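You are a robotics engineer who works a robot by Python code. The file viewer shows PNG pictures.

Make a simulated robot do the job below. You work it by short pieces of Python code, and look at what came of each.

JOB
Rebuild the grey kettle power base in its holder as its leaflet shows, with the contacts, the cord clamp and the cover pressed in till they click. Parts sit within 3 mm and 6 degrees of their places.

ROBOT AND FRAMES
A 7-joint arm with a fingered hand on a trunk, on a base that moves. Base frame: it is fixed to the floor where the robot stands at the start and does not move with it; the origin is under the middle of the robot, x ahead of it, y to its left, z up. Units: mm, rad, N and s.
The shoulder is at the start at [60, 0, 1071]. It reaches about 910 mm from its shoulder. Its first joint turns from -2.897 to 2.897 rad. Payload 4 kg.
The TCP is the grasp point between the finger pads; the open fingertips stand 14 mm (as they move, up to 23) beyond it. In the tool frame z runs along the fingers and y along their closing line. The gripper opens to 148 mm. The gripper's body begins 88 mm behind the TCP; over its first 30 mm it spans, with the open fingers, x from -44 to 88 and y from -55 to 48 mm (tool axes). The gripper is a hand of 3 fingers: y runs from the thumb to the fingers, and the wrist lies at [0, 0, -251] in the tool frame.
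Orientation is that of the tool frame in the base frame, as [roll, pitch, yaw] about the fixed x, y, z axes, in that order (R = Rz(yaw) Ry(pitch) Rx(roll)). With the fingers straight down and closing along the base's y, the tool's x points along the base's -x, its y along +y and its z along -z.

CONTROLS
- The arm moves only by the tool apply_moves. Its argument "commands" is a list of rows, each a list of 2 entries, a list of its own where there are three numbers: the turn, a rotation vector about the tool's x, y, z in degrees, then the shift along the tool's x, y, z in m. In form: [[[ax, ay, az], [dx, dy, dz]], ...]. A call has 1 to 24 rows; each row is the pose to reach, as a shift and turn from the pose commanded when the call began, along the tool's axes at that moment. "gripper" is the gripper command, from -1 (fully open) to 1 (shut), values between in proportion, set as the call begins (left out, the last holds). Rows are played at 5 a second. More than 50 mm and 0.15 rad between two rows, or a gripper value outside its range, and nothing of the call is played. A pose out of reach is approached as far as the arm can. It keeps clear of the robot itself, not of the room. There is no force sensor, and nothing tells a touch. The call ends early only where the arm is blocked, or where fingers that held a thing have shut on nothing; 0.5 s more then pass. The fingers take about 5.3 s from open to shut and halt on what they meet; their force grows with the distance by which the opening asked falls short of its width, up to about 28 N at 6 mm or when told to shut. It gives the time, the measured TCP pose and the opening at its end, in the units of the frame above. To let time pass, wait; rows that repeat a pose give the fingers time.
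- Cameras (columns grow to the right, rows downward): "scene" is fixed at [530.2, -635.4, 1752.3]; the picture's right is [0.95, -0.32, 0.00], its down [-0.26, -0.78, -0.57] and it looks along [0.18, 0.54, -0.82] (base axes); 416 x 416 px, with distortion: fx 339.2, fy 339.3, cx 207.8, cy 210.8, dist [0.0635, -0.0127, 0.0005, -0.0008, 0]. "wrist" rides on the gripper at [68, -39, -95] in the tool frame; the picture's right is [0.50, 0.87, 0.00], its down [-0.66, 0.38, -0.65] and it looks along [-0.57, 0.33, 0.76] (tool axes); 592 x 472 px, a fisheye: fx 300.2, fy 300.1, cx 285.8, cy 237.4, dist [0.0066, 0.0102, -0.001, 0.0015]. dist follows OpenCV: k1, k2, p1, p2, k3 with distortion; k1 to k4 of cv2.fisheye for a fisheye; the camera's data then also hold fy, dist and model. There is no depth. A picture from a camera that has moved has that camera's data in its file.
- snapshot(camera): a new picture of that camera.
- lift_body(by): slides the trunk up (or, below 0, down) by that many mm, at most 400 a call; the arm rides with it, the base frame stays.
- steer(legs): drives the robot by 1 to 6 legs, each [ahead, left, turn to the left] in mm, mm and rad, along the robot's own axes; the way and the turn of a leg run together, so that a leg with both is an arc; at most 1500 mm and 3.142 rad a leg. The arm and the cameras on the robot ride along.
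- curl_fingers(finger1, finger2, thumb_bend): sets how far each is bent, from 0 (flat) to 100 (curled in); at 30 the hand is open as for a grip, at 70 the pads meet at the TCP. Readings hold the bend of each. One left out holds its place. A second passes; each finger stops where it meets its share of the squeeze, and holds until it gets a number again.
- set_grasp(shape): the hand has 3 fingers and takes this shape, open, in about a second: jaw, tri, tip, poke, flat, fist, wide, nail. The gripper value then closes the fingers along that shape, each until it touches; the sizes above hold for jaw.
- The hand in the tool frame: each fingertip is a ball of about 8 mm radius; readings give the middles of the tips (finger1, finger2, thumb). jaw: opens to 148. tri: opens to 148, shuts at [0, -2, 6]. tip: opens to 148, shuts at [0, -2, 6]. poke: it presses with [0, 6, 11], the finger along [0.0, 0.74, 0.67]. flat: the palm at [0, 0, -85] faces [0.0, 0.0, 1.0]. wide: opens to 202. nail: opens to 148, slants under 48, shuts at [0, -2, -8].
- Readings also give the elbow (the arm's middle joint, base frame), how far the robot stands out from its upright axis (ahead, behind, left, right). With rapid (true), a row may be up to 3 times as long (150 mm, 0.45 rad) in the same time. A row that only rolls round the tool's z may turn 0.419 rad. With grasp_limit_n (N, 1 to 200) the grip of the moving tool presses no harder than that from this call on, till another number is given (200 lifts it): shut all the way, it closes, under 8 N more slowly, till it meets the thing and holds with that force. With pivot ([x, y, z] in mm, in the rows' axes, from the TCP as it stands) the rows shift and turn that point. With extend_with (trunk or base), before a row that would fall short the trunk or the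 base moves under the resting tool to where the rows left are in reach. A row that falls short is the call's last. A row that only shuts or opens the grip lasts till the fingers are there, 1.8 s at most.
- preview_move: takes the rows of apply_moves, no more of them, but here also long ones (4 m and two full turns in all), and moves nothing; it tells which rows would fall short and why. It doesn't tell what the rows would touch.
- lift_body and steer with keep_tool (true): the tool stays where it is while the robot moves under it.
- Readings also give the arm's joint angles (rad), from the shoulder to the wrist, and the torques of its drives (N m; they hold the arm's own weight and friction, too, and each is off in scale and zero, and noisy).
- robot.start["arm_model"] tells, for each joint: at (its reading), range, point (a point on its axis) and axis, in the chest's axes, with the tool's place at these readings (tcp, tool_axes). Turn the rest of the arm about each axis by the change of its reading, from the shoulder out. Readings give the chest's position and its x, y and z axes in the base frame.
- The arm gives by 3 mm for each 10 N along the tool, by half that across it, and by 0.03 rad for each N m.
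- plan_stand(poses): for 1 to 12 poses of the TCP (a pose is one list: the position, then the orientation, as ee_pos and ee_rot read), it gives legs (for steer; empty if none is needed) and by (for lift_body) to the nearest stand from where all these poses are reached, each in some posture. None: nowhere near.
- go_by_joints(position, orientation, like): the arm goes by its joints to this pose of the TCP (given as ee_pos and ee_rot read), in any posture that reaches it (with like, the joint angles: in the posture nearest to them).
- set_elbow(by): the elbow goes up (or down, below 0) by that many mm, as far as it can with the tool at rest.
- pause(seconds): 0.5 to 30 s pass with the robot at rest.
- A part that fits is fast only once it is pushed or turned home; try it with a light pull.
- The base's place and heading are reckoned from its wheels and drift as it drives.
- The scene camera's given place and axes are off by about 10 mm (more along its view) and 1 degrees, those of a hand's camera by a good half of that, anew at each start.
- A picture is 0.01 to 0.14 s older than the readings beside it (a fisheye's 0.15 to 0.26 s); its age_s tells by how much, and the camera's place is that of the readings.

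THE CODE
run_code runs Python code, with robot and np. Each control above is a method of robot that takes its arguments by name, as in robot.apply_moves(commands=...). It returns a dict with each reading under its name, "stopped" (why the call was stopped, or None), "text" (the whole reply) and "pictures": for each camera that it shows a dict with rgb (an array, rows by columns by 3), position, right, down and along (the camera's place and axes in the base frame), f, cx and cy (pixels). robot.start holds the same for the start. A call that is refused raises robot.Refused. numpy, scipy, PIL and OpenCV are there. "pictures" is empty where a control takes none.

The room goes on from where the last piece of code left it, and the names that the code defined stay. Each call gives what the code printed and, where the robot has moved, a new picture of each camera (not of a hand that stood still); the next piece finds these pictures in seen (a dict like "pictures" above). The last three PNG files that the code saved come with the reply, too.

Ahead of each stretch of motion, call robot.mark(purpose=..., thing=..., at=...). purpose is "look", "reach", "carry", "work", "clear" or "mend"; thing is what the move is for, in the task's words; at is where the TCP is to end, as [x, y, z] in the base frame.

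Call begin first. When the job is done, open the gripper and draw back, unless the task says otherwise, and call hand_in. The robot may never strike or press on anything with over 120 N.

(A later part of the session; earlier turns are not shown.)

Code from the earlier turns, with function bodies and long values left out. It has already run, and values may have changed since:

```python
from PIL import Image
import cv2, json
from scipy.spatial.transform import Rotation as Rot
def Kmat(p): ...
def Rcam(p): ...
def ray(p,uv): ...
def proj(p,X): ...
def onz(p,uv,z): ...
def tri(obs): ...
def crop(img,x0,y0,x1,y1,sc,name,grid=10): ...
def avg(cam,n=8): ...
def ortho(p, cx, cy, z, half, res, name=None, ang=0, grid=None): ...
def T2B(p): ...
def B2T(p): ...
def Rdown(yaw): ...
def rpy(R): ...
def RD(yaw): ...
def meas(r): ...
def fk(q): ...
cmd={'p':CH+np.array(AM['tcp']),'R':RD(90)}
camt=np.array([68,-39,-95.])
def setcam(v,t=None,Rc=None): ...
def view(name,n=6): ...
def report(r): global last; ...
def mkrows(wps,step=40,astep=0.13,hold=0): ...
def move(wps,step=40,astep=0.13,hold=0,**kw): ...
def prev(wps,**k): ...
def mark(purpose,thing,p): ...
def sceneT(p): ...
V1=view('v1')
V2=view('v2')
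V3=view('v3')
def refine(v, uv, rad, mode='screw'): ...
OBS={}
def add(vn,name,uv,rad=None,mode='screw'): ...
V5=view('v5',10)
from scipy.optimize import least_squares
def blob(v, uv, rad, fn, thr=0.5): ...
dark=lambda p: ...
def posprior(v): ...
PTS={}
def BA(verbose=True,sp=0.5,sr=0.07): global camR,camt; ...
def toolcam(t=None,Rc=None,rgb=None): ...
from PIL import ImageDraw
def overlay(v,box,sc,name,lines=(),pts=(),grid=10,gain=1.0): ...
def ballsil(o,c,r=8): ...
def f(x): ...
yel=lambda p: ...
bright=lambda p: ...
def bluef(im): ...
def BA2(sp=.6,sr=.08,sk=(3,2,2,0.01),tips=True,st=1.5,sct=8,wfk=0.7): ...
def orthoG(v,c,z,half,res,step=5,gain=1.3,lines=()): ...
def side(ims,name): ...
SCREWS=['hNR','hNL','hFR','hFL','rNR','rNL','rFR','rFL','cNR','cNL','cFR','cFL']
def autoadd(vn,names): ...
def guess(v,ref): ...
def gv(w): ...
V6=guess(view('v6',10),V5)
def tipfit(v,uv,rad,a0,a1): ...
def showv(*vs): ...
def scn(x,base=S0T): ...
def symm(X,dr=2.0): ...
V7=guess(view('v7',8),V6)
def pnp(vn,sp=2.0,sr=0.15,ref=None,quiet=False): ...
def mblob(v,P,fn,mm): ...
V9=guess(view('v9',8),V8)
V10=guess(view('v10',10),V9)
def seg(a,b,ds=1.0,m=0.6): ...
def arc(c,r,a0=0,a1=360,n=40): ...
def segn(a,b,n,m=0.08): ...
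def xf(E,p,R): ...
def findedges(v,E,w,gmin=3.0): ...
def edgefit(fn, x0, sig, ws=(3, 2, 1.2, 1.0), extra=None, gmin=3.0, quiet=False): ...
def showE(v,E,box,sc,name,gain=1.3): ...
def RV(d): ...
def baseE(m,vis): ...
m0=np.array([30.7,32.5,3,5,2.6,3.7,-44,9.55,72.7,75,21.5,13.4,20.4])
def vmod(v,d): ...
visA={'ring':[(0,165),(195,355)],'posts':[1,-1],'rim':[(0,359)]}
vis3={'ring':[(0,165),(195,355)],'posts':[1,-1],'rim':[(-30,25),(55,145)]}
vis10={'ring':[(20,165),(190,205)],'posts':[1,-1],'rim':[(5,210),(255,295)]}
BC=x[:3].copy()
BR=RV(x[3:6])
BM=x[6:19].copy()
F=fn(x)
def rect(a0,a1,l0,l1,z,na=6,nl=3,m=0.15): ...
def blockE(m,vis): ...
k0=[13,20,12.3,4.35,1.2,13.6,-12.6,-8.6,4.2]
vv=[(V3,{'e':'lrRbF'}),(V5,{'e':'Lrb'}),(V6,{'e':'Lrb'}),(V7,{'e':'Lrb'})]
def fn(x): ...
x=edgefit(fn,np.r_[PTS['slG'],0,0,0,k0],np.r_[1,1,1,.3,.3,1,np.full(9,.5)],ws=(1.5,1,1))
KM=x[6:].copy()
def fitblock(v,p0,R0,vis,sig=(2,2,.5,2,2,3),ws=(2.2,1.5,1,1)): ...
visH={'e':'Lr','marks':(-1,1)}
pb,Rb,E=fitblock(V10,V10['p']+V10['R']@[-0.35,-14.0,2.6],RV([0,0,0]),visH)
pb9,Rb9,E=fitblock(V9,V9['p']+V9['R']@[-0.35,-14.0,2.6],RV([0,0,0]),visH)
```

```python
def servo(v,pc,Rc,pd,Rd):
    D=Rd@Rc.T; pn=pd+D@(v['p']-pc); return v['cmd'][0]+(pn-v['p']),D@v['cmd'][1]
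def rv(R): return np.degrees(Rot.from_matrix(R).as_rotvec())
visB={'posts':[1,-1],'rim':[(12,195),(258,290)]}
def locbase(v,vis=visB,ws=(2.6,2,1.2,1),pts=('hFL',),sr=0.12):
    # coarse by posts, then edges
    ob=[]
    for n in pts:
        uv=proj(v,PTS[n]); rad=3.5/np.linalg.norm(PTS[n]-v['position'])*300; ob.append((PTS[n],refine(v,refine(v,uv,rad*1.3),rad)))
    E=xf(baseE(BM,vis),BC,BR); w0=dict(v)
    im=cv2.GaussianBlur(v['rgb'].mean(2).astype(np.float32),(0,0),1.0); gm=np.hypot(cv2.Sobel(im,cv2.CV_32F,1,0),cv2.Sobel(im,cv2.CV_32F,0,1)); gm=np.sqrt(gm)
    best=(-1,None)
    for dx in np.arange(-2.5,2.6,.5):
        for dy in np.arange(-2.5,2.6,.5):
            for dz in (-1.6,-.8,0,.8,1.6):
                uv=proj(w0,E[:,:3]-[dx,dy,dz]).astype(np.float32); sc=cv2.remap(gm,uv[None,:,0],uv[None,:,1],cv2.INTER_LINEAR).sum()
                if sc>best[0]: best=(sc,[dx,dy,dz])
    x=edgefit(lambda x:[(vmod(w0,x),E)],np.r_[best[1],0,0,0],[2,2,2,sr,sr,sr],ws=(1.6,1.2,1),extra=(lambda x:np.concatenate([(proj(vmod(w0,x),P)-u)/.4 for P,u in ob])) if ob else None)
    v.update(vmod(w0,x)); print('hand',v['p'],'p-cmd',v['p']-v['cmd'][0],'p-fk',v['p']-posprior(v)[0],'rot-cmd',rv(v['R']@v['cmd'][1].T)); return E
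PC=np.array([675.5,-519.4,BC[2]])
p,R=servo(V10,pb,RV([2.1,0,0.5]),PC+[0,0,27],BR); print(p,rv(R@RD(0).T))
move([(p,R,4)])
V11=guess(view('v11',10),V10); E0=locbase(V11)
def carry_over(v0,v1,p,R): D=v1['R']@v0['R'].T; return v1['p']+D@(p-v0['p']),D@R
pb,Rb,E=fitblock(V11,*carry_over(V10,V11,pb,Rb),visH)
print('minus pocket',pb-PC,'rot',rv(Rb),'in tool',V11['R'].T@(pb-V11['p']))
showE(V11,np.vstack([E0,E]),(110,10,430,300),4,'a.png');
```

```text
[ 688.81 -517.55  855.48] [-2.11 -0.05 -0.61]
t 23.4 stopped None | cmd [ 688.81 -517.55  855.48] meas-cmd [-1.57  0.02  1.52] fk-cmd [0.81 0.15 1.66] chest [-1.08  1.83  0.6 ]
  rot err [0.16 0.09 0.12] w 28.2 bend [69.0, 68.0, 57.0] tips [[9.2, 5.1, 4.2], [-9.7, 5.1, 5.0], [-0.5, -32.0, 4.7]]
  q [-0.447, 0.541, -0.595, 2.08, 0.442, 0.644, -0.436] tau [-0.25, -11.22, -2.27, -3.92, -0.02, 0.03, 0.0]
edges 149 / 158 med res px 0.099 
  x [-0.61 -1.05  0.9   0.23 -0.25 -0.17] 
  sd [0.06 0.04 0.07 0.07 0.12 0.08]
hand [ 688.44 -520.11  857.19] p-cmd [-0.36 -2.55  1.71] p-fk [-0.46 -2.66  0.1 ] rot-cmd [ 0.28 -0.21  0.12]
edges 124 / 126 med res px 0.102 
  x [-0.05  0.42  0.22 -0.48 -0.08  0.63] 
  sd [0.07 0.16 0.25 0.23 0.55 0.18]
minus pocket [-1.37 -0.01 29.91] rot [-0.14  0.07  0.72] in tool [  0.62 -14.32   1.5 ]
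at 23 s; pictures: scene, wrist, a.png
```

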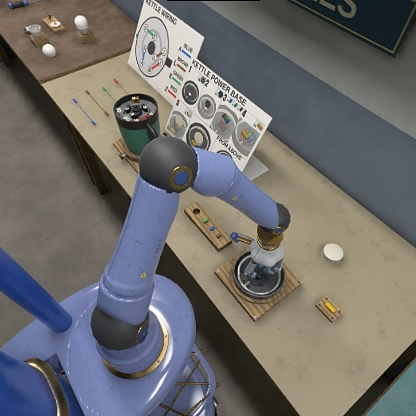

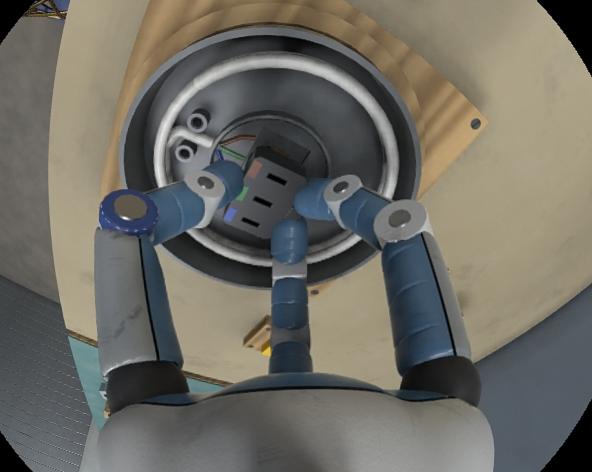

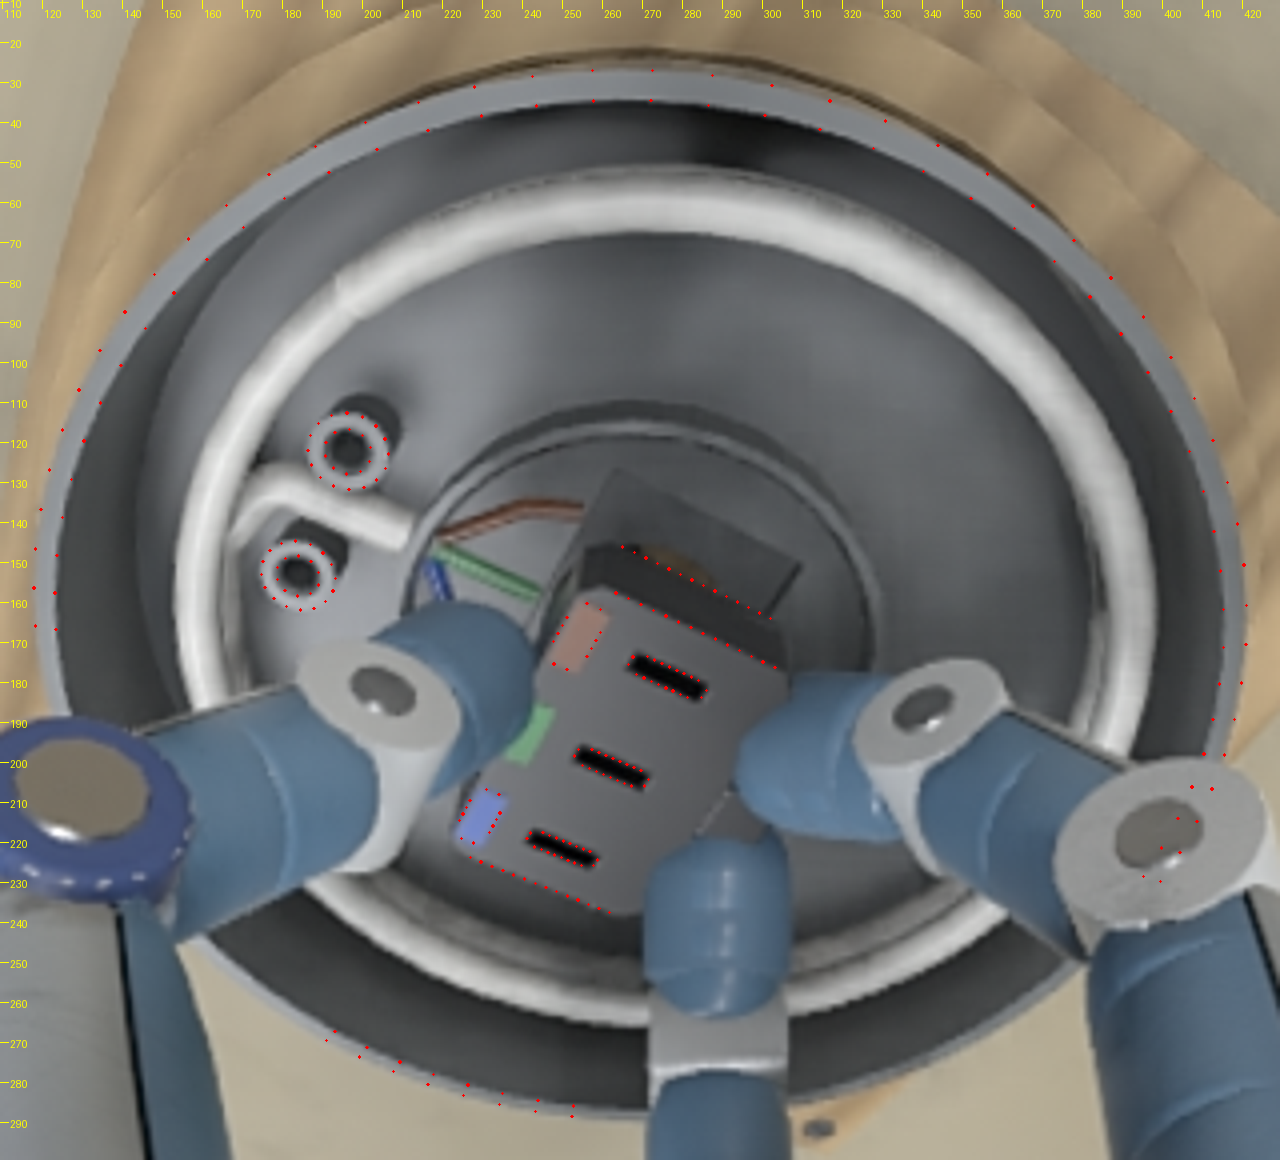

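```python
p,R=servo(V11,pb+[0.15,-0.4,-0.5],RV([0,0,0.6]),PC+[0,0,27],BR)
move([(p,R,3),(p+[0,0,-9],None,3)])
V12=guess(view('v12',10),V11); E0=locbase(V12)
pb,Rb,E=fitblock(V12,*carry_over(V11,V12,pb+[0.15,-0.4,-0.5],Rb),visH)
print('minus pocket',pb-PC,'rot',rv(Rb),'in tool',V12['R'].T@(pb-V12['p']))
showE(V12,np.vstack([E0,E]),(170,100,350,260),7,'a.png');
```

```text
t 24.6 stopped None | cmd [ 690.02 -517.32  844.09] meas-cmd [0.22 0.27 0.51] fk-cmd [ 0.78 -1.08  0.94] chest [-1.21  1.77  0.6 ]
  rot err [0.05 0.08 0.03] w 28.2 bend [69.0, 68.0, 57.0] tips [[9.2, 5.1, 4.2], [-9.7, 5.1, 5.0], [-0.5, -32.0, 4.7]]
  q [-0.428, 0.572, -0.576, 2.077, 0.468, 0.621, -0.438] tau [0.36, -11.38, -1.62, -3.66, 0.08, -0.06, -0.07]
edges 145 / 158 med res px 0.102 
  x [ 0.2   1.36  0.44 -0.18  0.07  0.06] 
  sd [0.04 0.03 0.07 0.07 0.09 0.07]
hand [ 690.37 -519.3   845.43] p-cmd [ 0.35 -1.97  1.34] p-fk [-0.26 -1.3   0.53] rot-cmd [ 0.04 -0.09 -0.06]
edges 118 / 126 med res px 0.105 
  x [-0.17  0.35  0.43 -0.6   0.72  0.04] 
  sd [0.09 0.21 0.33 0.29 0.55 0.21]
minus pocket [ 0.54  0.97 18.09] rot [-0.99  0.86 -0.12] in tool [  0.58 -14.35   1.57]
at 25 s; pictures: scene, wrist, a.png
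```

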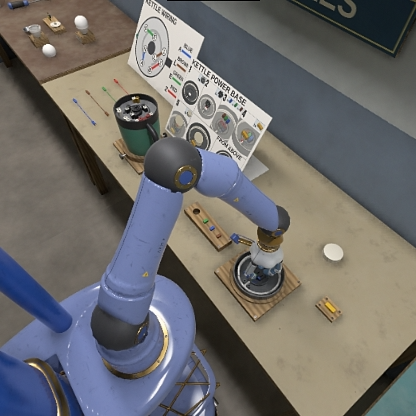

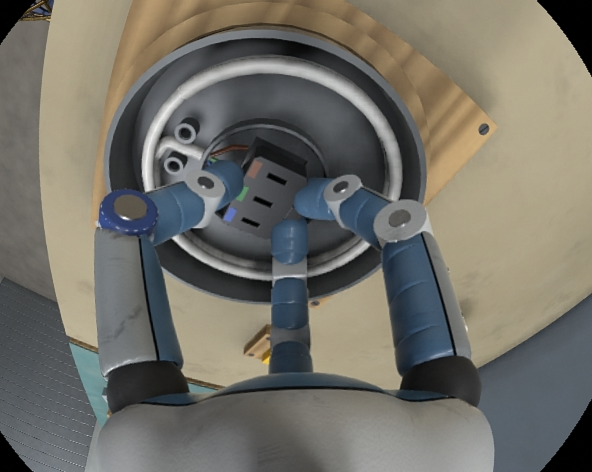

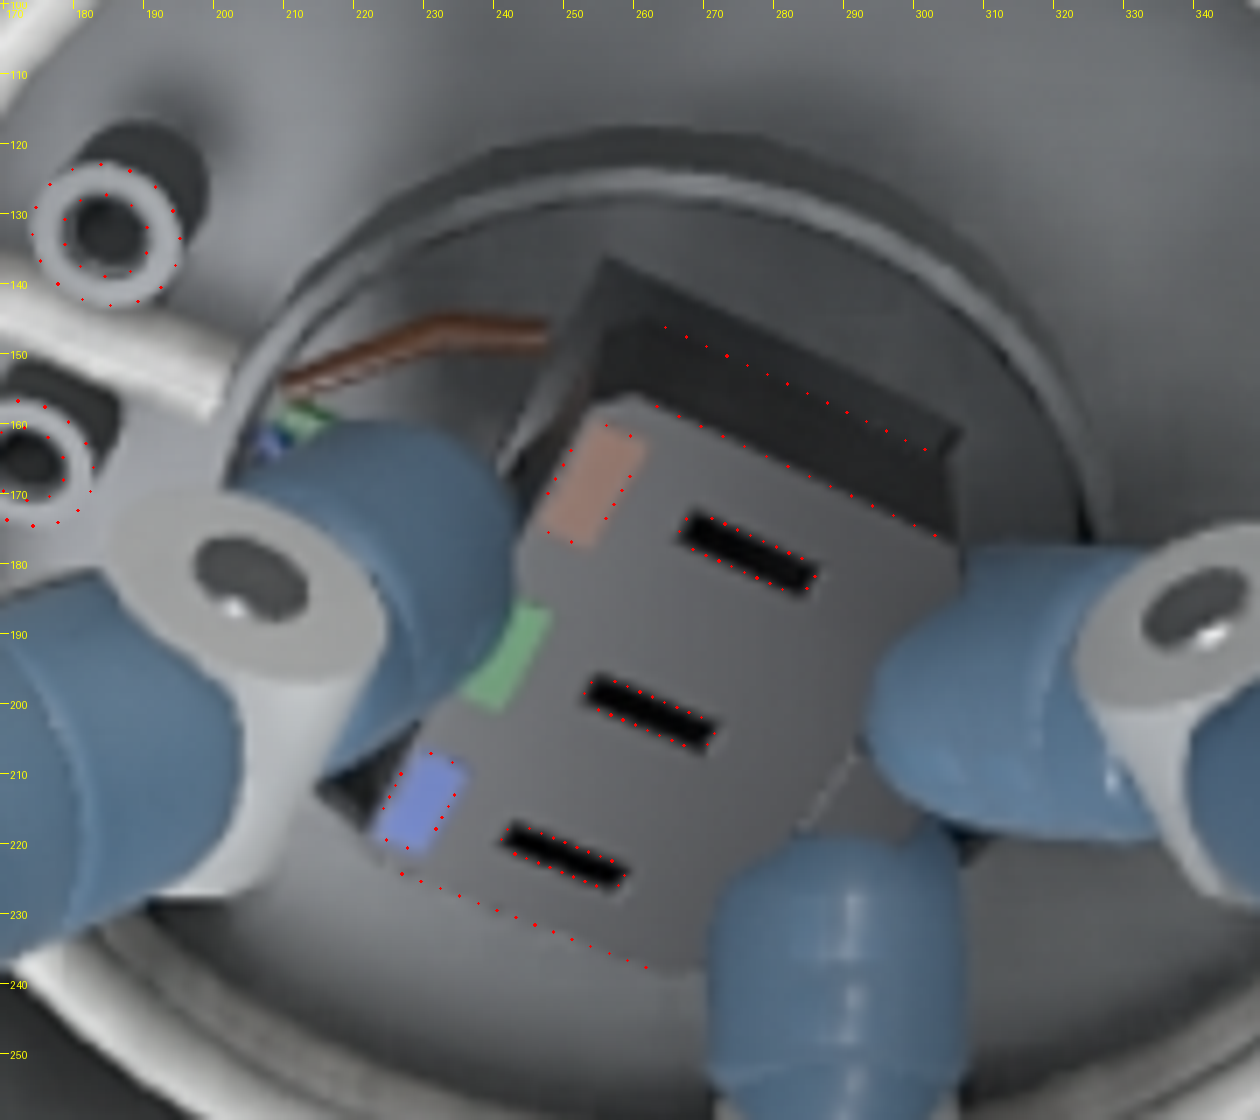

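```python
move([(cmd['p']+[-0.5,-0.3,-6],None,2)])
V13=guess(view('v13',10),V12); E0=locbase(V13)
pb,Rb,E=fitblock(V13,*carry_over(V12,V13,pb+[0.15,-0.4,-0.5],RV([0,0,0])),{'e':'lr','marks':(-1,1)})
print('minus pocket',pb-PC,'rot',rv(Rb),'in tool',V13['R'].T@(pb-V13['p']))
showE(V13,np.vstack([E0,E,xf(rect(-13.6,13.6,-20.5,20.5,0,8,8,0),PC,BR)]),(170,100,350,260),7,'a.png',1.6);
```

```text
t 25.6 stopped None | cmd [ 689.52 -517.62  838.09] meas-cmd [ 0.09 -1.01  2.51] fk-cmd [ 1.33 -0.31  1.98] chest [-1.53  1.76  0.8 ]
  rot err [ 0.22 -0.04 -0.14] w 28.3 bend [69.0, 69.0, 57.0] tips [[9.2, 5.1, 4.2], [-9.7, 5.1, 5.0], [-0.5, -32.0, 4.7]]
  q [-0.419, 0.581, -0.564, 2.08, 0.478, 0.606, -0.447] tau [0.2, -10.12, -1.04, -2.32, 0.04, 0.03, -0.03]
edges 144 / 158 med res px 0.102 
  x [-0.49 -0.55 -1.53 -0.08  0.02  0.07] 
  sd [0.03 0.03 0.07 0.06 0.08 0.08]
hand [ 689.73 -520.    839.23] p-cmd [ 0.22 -2.38  1.15] p-fk [-0.75 -1.86 -1.  ] rot-cmd [ 0.08 -0.2  -0.05]
edges 111 / 112 med res px 0.1 
  x [-0.16  0.36  0.4  -0.77  0.31 -0.02] 
  sd [0.11 0.31 0.47 0.39 0.53 0.2 ]
minus pocket [-0.1   0.22 11.78] rot [-0.73  0.21 -0.02] in tool [  0.54 -14.36   1.67]
at 26 s; pictures: scene, wrist, a.png
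```

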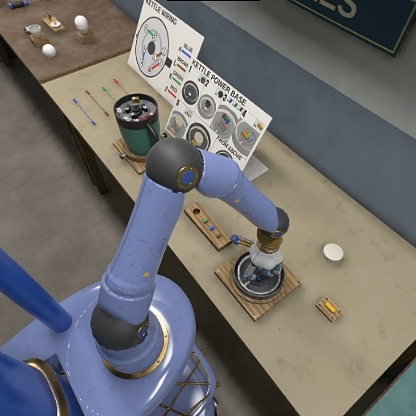

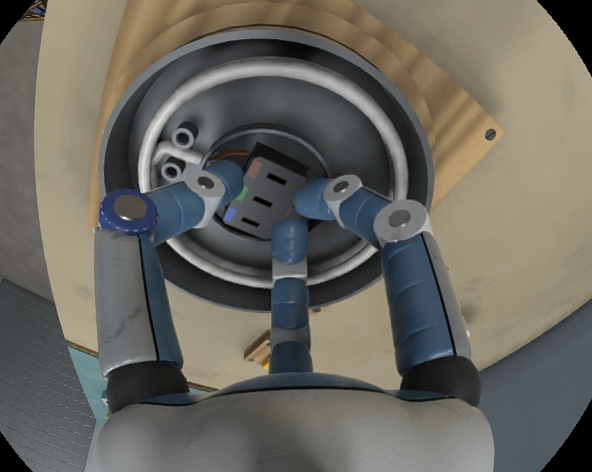

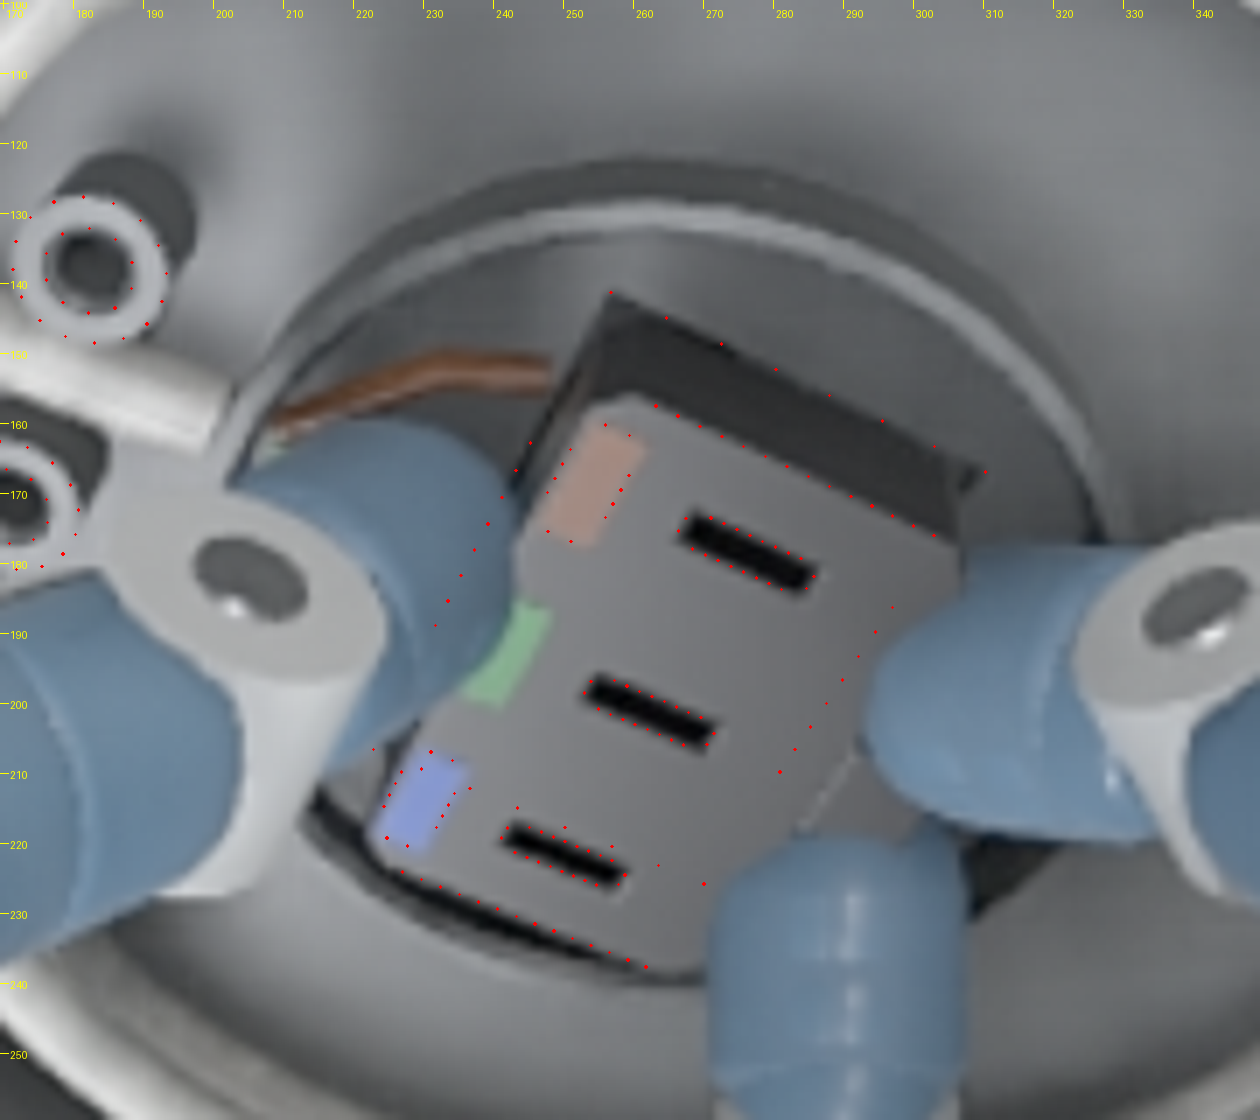

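```python
mark('clear','connector block',cmd['p']+[0,0,40])
report(robot.curl_fingers(finger1=65,finger2=65,thumb_bend=54))
V14=guess(view('v14',10),V13); E0=locbase(V14)
pb2,Rb2,E=fitblock(V14,PC+[0,0,9.3],RV([0,0,0]),{'e':'lr','marks':(-1,1)},sig=(.5,.5,2,1,1,2),ws=(3,2,1.5,1))
print('minus pocket',pb2-PC,'rot',rv(Rb2))
showE(V14,np.vstack([E0,E,xf(rect(-13.6,13.6,-20.5,20.5,0,8,8,0),PC,BR)]),(170,100,350,260),7,'a.png',1.6);
```

```text
t 26.9 stopped None | cmd [ 689.52 -517.62  838.09] meas-cmd [-1.37  0.31  2.21] fk-cmd [ 0.01 -0.95  1.71] chest [-1.65  1.7   0.6 ]
  rot err [ 0.17  0.26 -0.04] w 29.1 bend [68.0, 67.0, 54.0] tips [[12.2, 6.7, 4.1], [-12.8, 7.3, 4.5], [0.2, -36.0, 5.1]]
  q [-0.419, 0.581, -0.565, 2.082, 0.476, 0.607, -0.445] tau [0.18, -10.74, -1.24, -3.23, 0.14, -0.23, -0.05]
edges 141 / 158 med res px 0.103 
  x [ 0.56  0.09 -0.43  0.   -0.12  0.03] 
  sd [0.03 0.03 0.07 0.06 0.1  0.07]
hand [ 688.92 -519.96  838.52] p-cmd [-0.59 -2.34  0.43] p-fk [-0.19 -1.77 -1.43] rot-cmd [ 0.03 -0.07 -0.01]
edges 111 / 112 med res px 0.1 
  x [-0.93  0.33 -0.41  0.33 -2.13  0.19] 
  sd [0.11 0.33 0.51 0.4  0.6  0.2 ]
minus pocket [-0.93  0.33  8.89] rot [ 0.33 -2.13  0.19]
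at 27 s; pictures: scene, wrist, a.png
```

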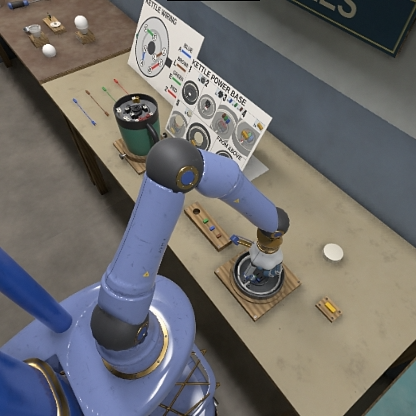

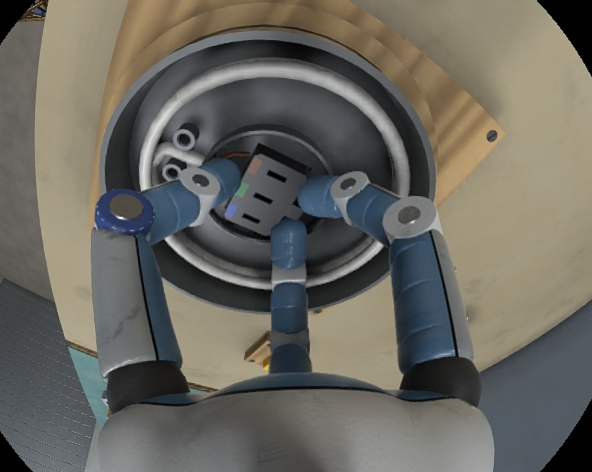

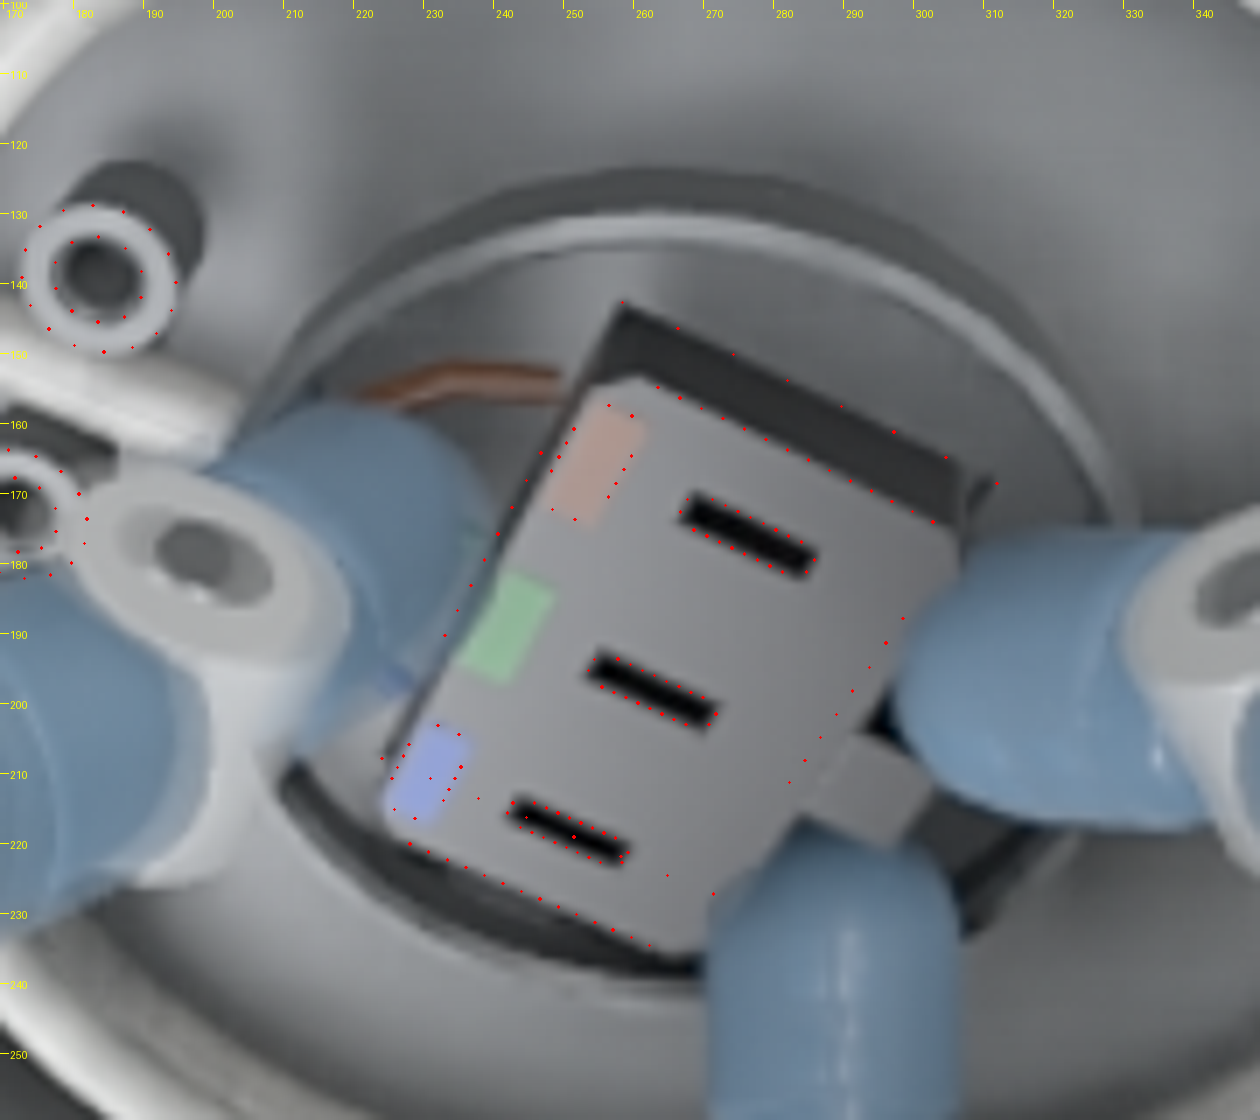

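```python
_view=view
def view(name,n=8):
    a=robot.snapshot(camera='wrist')['pictures']['wrist']['rgb']
    for i in range(14):
        b=robot.snapshot(camera='wrist')['pictures']['wrist']['rgb']
        d=np.abs(cv2.GaussianBlur(a.mean(2)-b.mean(2),(0,0),1.5)).max(); a=b
        if d<7 and i>=1: break
    return _view(name,n)
p=cmd['p'].copy()
move([(p+[0,0,16],None,8),(p+[-12,10,48],RD(30),20)],gripper=gv(30))
V15=guess(view('v15',10),V14); E0=locbase(V15,{'posts':[1],'rim':[(40,215)]})
pb2,Rb2,E=fitblock(V15,PC+[-.4,0,8.9],RV([0,0,0]),{'e':'lr','marks':(0,1)},sig=(.5,.5,1,1,1,2),ws=(2.5,2,1.5,1))
print('minus pocket',pb2-PC,'rot',rv(Rb2))
showE(V15,np.vstack([E0,E]),(130,10,440,290),4,'a.png',1.4);
```

```text
t 29.1 stopped None | cmd [ 677.52 -507.62  886.09] meas-cmd [-0.98  0.13 -0.19] fk-cmd [ 0.39 -0.69  0.74] chest [-1.08  1.83  0.6 ]
  rot err [ 0.08  0.09 -0.  ] w 29.0 bend [62.0, 62.0, 62.0] tips [[20.7, 11.1, 5.8], [-20.4, 12.3, 6.8], [0.8, -22.8, 6.2]]
  q [-0.358, 0.414, -0.476, 2.105, 0.295, 0.689, -0.838] tau [-0.36, -10.84, -1.3, -4.19, -0.1, 0.15, 0.0]
edges 102 / 112 med res px 0.1 
  x [ 2.03  0.59  0.19 -0.03  0.06 -1.49] 
  sd [0.1  0.1  0.15 0.11 0.12 0.13]
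hand [ 679.34 -509.24  885.32] p-cmd [ 1.82 -1.62 -0.77] p-fk [ 1.84 -1.18 -1.24] rot-cmd [-0.11 -0.11 -1.44]
edges 82 / 112 med res px 0.097 
  x [ 0.6  -0.88  1.72  0.16  0.53  5.91] 
  sd [0.32 0.23 0.74 0.74 0.88 0.36]
minus pocket [ 0.2  -0.88 10.62] rot [0.16 0.53 5.91]
at 29 s; pictures: scene, wrist, a.png
```

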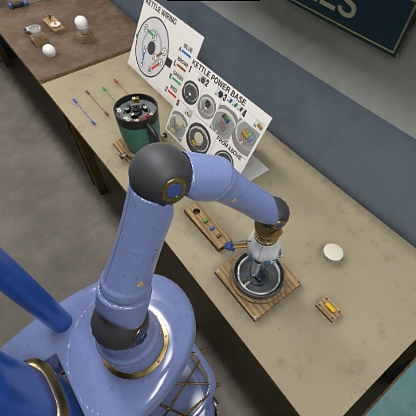

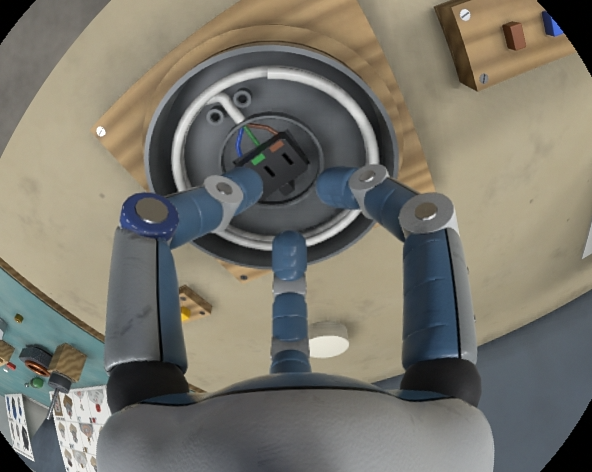

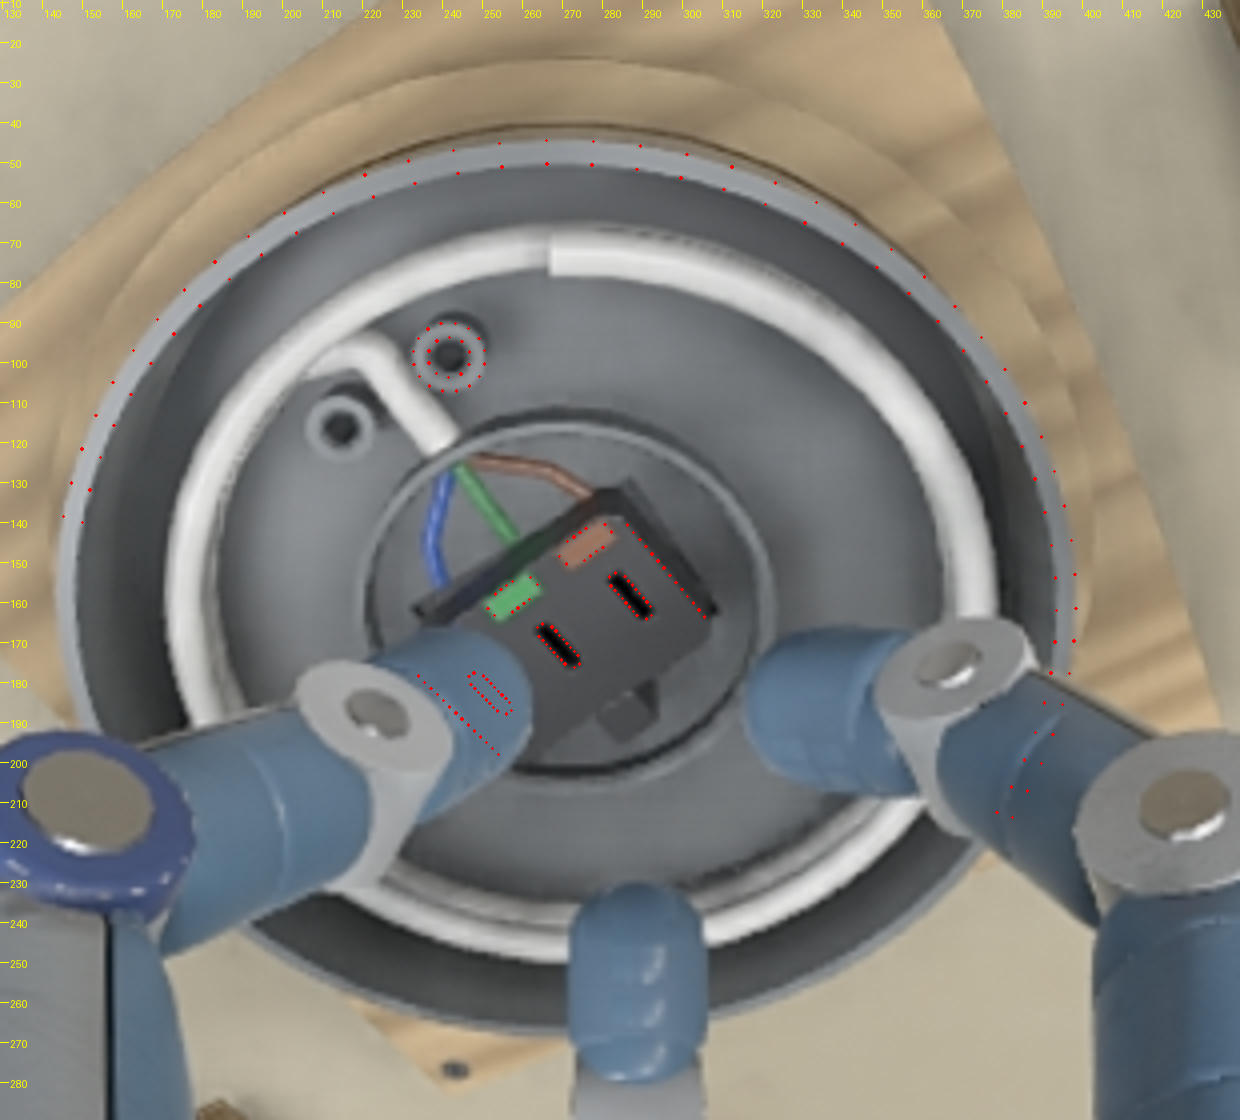

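```python
def fingermask(v,margin=3):
    # capsule chain model of the fingers, in the tool frame
    tc=toolcam(); m=np.zeros((472,592),np.uint8)
    for i,X in enumerate(v['tips']):
        an=[np.pi/6,5*np.pi/6,-np.pi/2][i]; e=np.array([np.cos(an),np.sin(an),0]); r=np.hypot(X[0],X[1])
        tip=e*(r+2.5)+[0,0,X[2]]; k=np.clip((r-8)/75,0,1)
        j2=e*(r+2.5+13-9*k)+[0,0,X[2]-7-6*k]; j1=e*(r+2.5+33-32*k)+[0,0,X[2]-27-7*k]; j0=e*30+[0,0,-85]
        for a,b,ra,rb in [(tip,j2,9.5,10.5),(j2,j1,10.5,12.5),(j1,j0,13,13)]:
            for s in np.linspace(0,1,12):
                c=a+(b-a)*s; uv=proj(tc,c); cv2.circle(m,(int(round(uv[0])),int(round(uv[1]))),int((ra+(rb-ra)*s)/np.linalg.norm(c-camt)*300+margin),1,-1)
    m[368:]=1; return m
def visible(v,E,m=None):
    m=fingermask(v) if m is None else m; uv=np.round(proj(v,E[:,:3])).astype(int)
    ok=(uv[:,0]>5)&(uv[:,0]<586)&(uv[:,1]>5)&(uv[:,1]<466)&(np.hypot(uv[:,0]-290,uv[:,1]-237)<325); ok[ok]=m[uv[ok,1],uv[ok,0]]==0; return ok
def screwobs(v,names=SCREWS):
    m=fingermask(v,8); ob=[]
    for n in names:
        P=PTS[n]
        if not visible(v,P[None],m)[0]: continue
        o=v['position']; t=(BC[2]+BM[10]-o[2])/(P[2]-o[2]); hid=any(np.linalg.norm((o+(P-o)*tt)[:2]-BC[:2])<80 for tt in np.linspace(t,1,6))
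        if hid: continue
        uv=proj(v,P); rad=3.5/np.linalg.norm(P-o)*300
        if rad<2.6: continue
        u=refine(v,refine(v,uv,rad*1.3),rad)
        if np.isfinite(u).all() and np.linalg.norm(u-uv)<rad*1.1: ob.append((n,P,u))
    return ob
def locbase(v,vis=None,sr=0.15,names=('hNR','hNL','hFL','hFR','rNR','rFR'),posts=(1,-1),excl=None):
    ob=screwobs(v,names); E=xf(baseE(BM,{'posts':posts,'rim':[(0,356)]}),BC,BR); m=fingermask(v,5)
    if excl is not None: m|=excl
    E=E[visible(v,E,m)]; w0=dict(v)
    im=cv2.GaussianBlur(v['rgb'].mean(2).astype(np.float32),(0,0),0.8); gm=np.sqrt(np.hypot(cv2.Sobel(im,cv2.CV_32F,1,0),cv2.Sobel(im,cv2.CV_32F,0,1)))
    best=(-1,None)
    for dx in np.arange(-3,3.1,.5):
        for dy in np.arange(-3,3.1,.5):
            for dz in (-2.4,-1.6,-.8,0,.8,1.6,2.4):
                uv=proj(w0,E[:,:3]-[dx,dy,dz]).astype(np.float32); sc=cv2.remap(gm,uv[None,:,0],uv[None,:,1],cv2.INTER_LINEAR).sum()
                if sc>best[0]: best=(sc,[dx,dy,dz])
    ob=screwobs(vmod(w0,np.r_[best[1],0,0,0]),names)
    x=edgefit(lambda x:[(vmod(w0,x),E)],np.r_[best[1],0,0,0],[2,2,2,sr,sr,sr],ws=(1.6,1.2,1),extra=(lambda x:np.concatenate([(proj(vmod(w0,x),P)-u)/.35 for _,P,u in ob])) if ob else None,quiet=True)
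    v.update(vmod(w0,x)); print('hand',v['p'],'p-cmd',v['p']-v['cmd'][0],'p-fk',v['p']-posprior(v)[0],'rot-cmd',rv(v['R']@v['cmd'][1].T),{n:round(float(np.linalg.norm(proj(v,P)-u)),2) for n,P,u in ob}); return E
def fitpart(v,E,p0,R0,sig,ws=(2.2,1.5,1,1),margin=1,quiet=False,excl=None):
    m=fingermask(v,margin)
    if excl is not None: m|=excl
    E=E[visible(v,xf(E,p0,R0),m)]
    fn=lambda x:[(v,xf(E,p0+x[:3],RV(x[3:6])@R0))]
    x=edgefit(fn,np.zeros(6),sig,ws,quiet=quiet); return p0+x[:3],RV(x[3:6])@R0,fn(x)[0][1]
guess(V15,V14); E0=locbase(V15)
EB=np.vstack([blockE(KM,{'e':'lrb'}),segn([-13.15,-17,0],[-13.15,17,0],16)])
pb2,Rb2,E=fitpart(V15,blockE(KM,{'e':'lrb'}),PC+[0,-.5,11],RV([0,0,7]),(.6,.6,1.5,1.5,1.5,3))
print('minus pocket',pb2-PC,'rot',rv(Rb2))
showE(V15,np.vstack([E0,E,xf(rect(-13.6,13.6,-20.5,20.5,0,8,8,0),PC,BR)]),(195,80,345,220),8,'a.png',1.6);
m=fingermask(V15); Image.fromarray((V15['rgb']*(1-.4*m[...,None])).astype(np.uint8)).resize((1184,944)).save('b.png')
```

```text
hand [ 679.07 -509.28  885.45] p-cmd [ 1.55 -1.66 -0.64] p-fk [ 1.57 -1.21 -1.1 ] rot-cmd [-0.07 -0.48 -1.39] {'hNR': 0.97, 'hFR': 4.63, 'rNR': 2.46, 'rFR': 1.96}
edges 89 / 90 med res px 0.098 
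  x [ 0.28 -0.34 -0.11 -0.06 -0.48 -0.66] 
  sd [0.25 0.18 0.56 0.72 0.66 0.31]
minus pocket [ 0.28 -0.84 10.89] rot [-0.09 -0.47  6.34]
at 29 s; pictures: a.png, b.png
```

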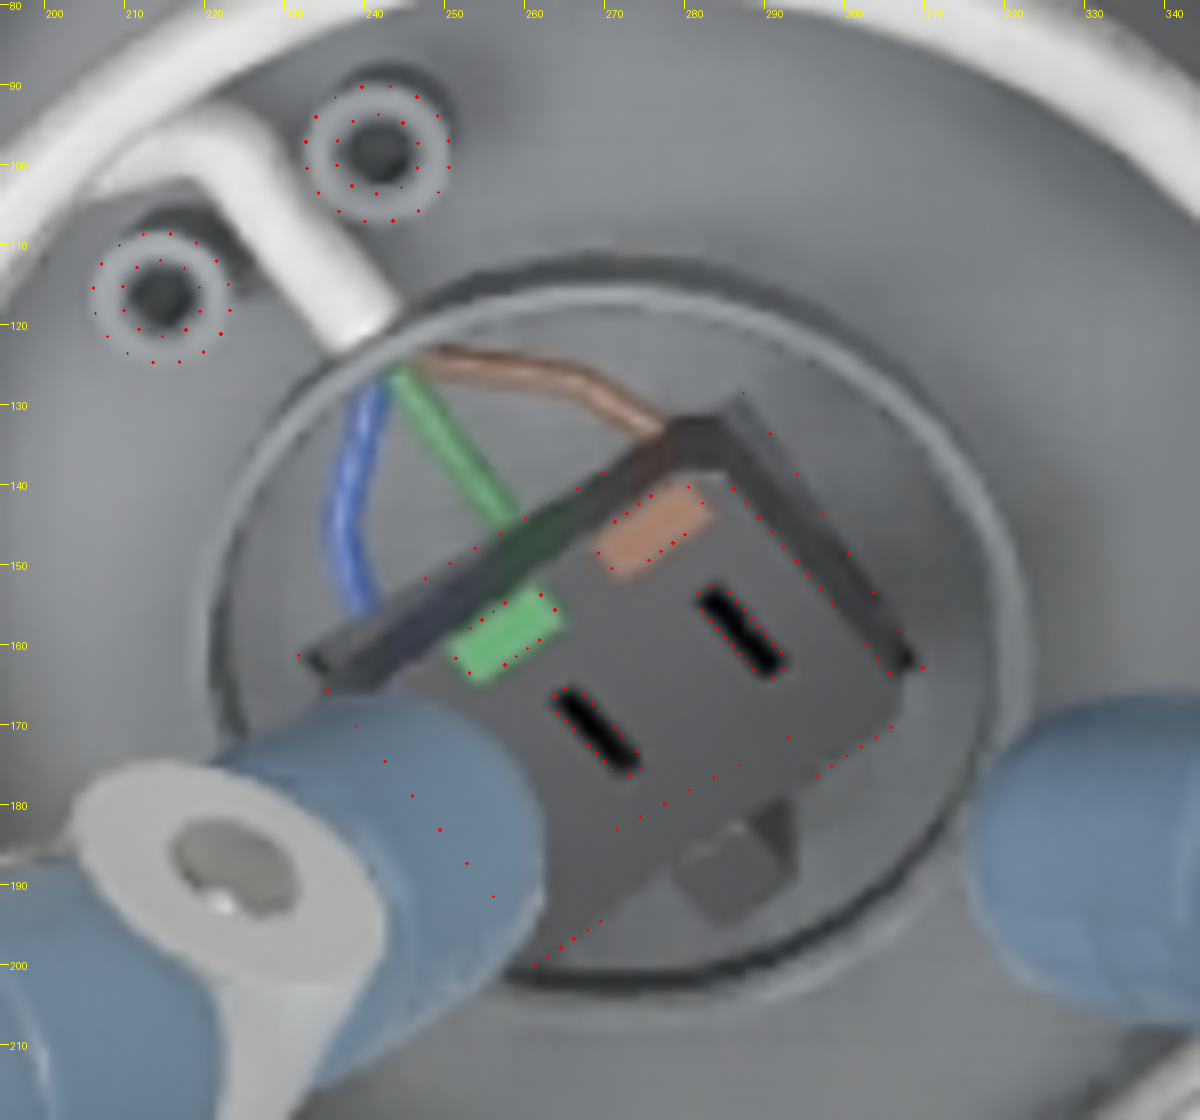

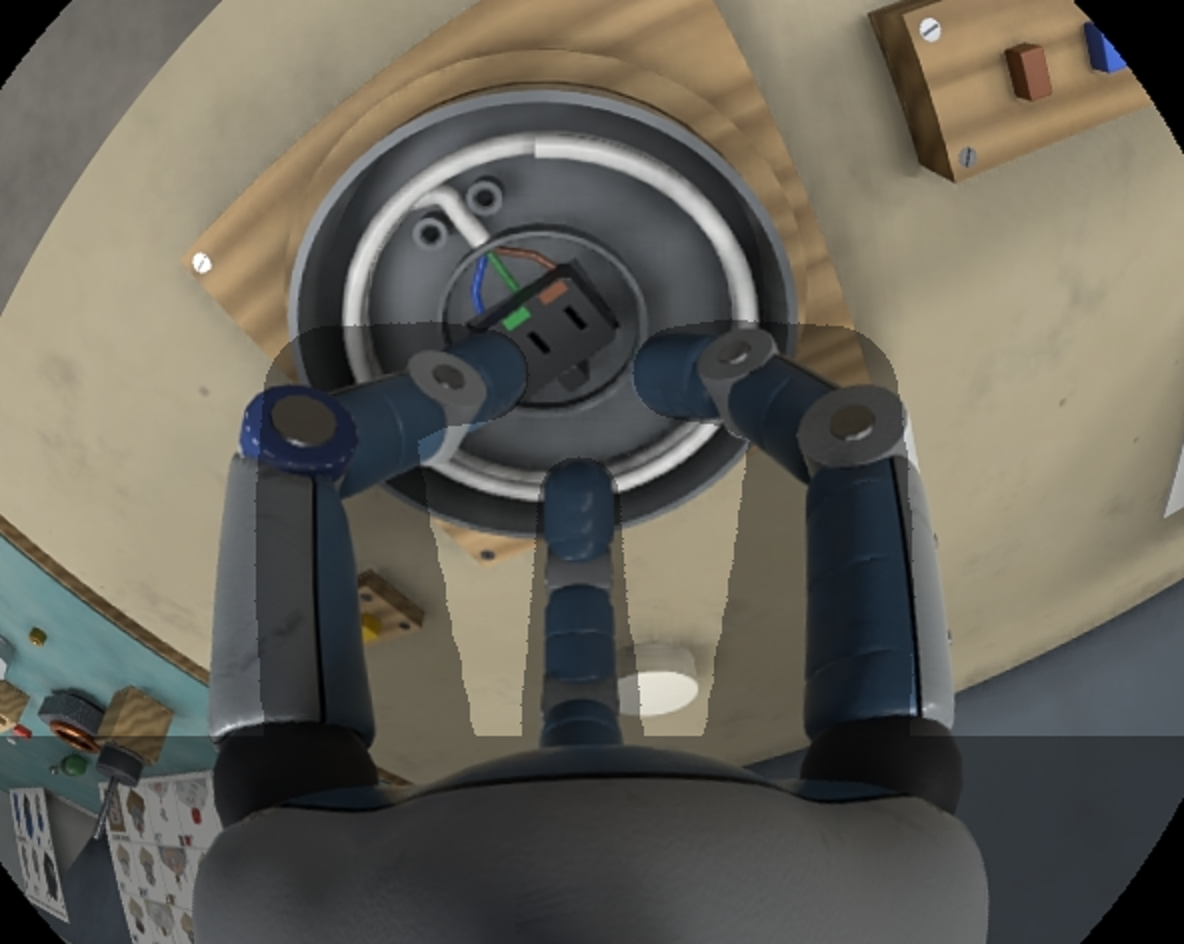

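```python
def fingermask(v,margin=3):
    tc=toolcam(); m=np.zeros((472,592),np.uint8)
    for i,X in enumerate(v['tips']):
        an=[np.pi/6,5*np.pi/6,-np.pi/2][i]; e=np.array([np.cos(an),np.sin(an),0]); r=np.hypot(X[0],X[1]); z=5.5 if abs(X[2]-5.5)<2.5 else X[2]
        tip=e*(r+2.5)+[0,0,z]; k=np.clip((r-8)/75,0,1)
        j2=e*(r+2.5+13-9*k)+[0,0,z-7-6*k-3*(i==2)]; j1=e*(r+2.5+35-34*k)+[0,0,z-29-7*k]
        for a,b,ra,rb in [(tip,j2,9.5,10.5),(j2,j1,10.5,12.5)]:
            for s in np.linspace(0,1,12):
                c=a+(b-a)*s; uv=proj(tc,c); rp=int((ra+(rb-ra)*s)/np.linalg.norm(c-camt)*300+margin); cv2.circle(m,(int(round(uv[0])),int(round(uv[1]))),rp,1,-1)
        cv2.line(m,(int(uv[0]),int(uv[1])),[(440,385),(291,385),(147,385)][i],1,2*([42,22,42][i]+margin))
    m[368:]=1; return m
def locfix(v,names=SCREWS,specks=('sp1','sp2','sp3'),sr=.12):
    for it in range(2):
        ob=screwobs(v,names); m=fingermask(v,6)
        for n in specks:
            if visible(v,PTS[n][None],m)[0]:
                uv=proj(v,PTS[n]); u=refine(v,refine(v,uv,3,'dark'),2,'dark')
                if np.linalg.norm(u-uv)<(4 if it==0 else 1.5): ob.append((n,PTS[n],u))
        if it==0: w0=dict(v)
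        s=least_squares(lambda x:np.r_[np.concatenate([(proj(vmod(w0,x),P)-u)/.25 for _,P,u in ob]),x[:3]/2,x[3:]/sr],np.zeros(6),loss='soft_l1'); v.update(vmod(w0,s.x))
    print('hand',v['p'],'p-cmd',v['p']-v['cmd'][0],'p-fk',v['p']-posprior(v)[0],'rot-cmd',rv(v['R']@v['cmd'][1].T),{n:round(float(np.linalg.norm(proj(v,P)-u)),2) for n,P,u in ob}); return ob
guess(V15,V14); ob=locfix(V15)
EBase=baseE(BM,{'posts':(1,-1),'rim':[(0,356)]})
bc,br,E0=fitpart(V15,EBase,BC,RV([0,0,1.4])@BR,(2,2,1,.5,.5,3),ws=(2,1.5,1,1),margin=5); print('base',bc-BC,rv(br@BR.T))
pb2,Rb2,E=fitpart(V15,blockE(KM,{'e':'lrb'}),bc+[0,-.5,11],RV([0,0,7.7]),(.6,.6,1.5,1.5,1.5,3))
print('block-base',pb2-bc,'rot',rv(Rb2@br.T))
```

```text
hand [ 673.98 -509.46  885.38] p-cmd [-3.53 -1.84 -0.7 ] p-fk [-3.51 -1.4  -1.17] rot-cmd [-0.   -1.43  0.01] {'hNR': 1.5, 'hFR': 0.19, 'rNR': 4.06, 'rFR': 2.81, 'sp1': 0.39}
edges 76 / 163 med res px 0.18 
  x [-0.69 -0.3  -0.79  1.51 -1.45  0.89] 
  sd [0.08 0.09 0.19 0.18 0.2  0.18]
base [-0.69 -0.3  -0.79] [ 1.49 -1.47  2.29]
edges 52 / 90 med res px 0.195 
  x [ 0.54  0.49  1.09  0.85  0.   -0.26] 
  sd [0.45 0.31 0.98 1.26 1.04 0.53]
block-base [ 0.54 -0.01 12.09] rot [-0.73  1.38  5.27]
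at 29 s; pictures: none, as the robot has not moved
```

```python
for n_,uv,rd in [('hNR',(100.5,131),5),('hFR',(243.3,277),3),('rNR',(464.5,14.3),6),('rFR',(483.3,78),5),('cNL',(187,291),2.3),('cFL',(202,312.3),2.3)]: add('v15',n_,uv,rd)
for n_,uv,rd in [('sp1',(101.5,195),2.3),('sp2',(531,200.5),1.8),('sp3',(567.5,219.5),1.2)]: add('v15',n_,uv,rd,'dark')
guess(V15,V14); pnp('v15',sr=.3)
bc,br,E0=fitpart(V15,EBase,BC,RV([0,0,1.4])@BR,(2,2,1,.5,.5,3),ws=(2,1.5,1,1),margin=5); print('base',bc-BC,rv(br@BR.T))
pb2,Rb2,E=fitpart(V15,blockE(KM,{'e':'lrb'}),bc+[0,-.5,11],RV([0,0,6.3])@br,(.6,.6,1.5,1.5,1.5,3))
print('block-base',pb2-bc,'rot',rv(Rb2@br.T))
showE(V15,np.vstack([E0,E]),(130,10,440,290),4,'a.png',1.4);
```

```text
v15 cNL (187, 291) [184.59 294.26]
res {'hNR': np.float64(0.04), 'hFR': np.float64(0.38), 'rNR': np.float64(0.25), 'rFR': np.float64(0.06), 'cNL': np.float64(3.76), 'cFL': np.float64(0.19), 'sp1': np.float64(0.11), 'sp2': np.float64(0.03), 'sp3': np.float64(0.26)}
v15 [ 678.15 -508.83  885.65] p-cmd [ 0.63 -1.21 -0.44] p-fk [ 0.65 -0.77 -0.9 ] rot-cmd [-0.13 -0.49 -1.24]
edges 160 / 165 med res px 0.1 
  x [-0.89  0.38  0.2  -0.14  0.01 -1.18] 
  sd [0.04 0.05 0.11 0.11 0.11 0.1 ]
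base [-0.89  0.38  0.2 ] [-0.14  0.02  0.22]
edges 89 / 90 med res px 0.098 
  x [ 0.19 -0.34 -0.16 -0.03 -0.49  0.07] 
  sd [0.25 0.18 0.56 0.73 0.67 0.32]
block-base [ 0.19 -0.84 10.84] rot [-0.06 -0.48  6.37]
at 29 s; pictures: a.png
```

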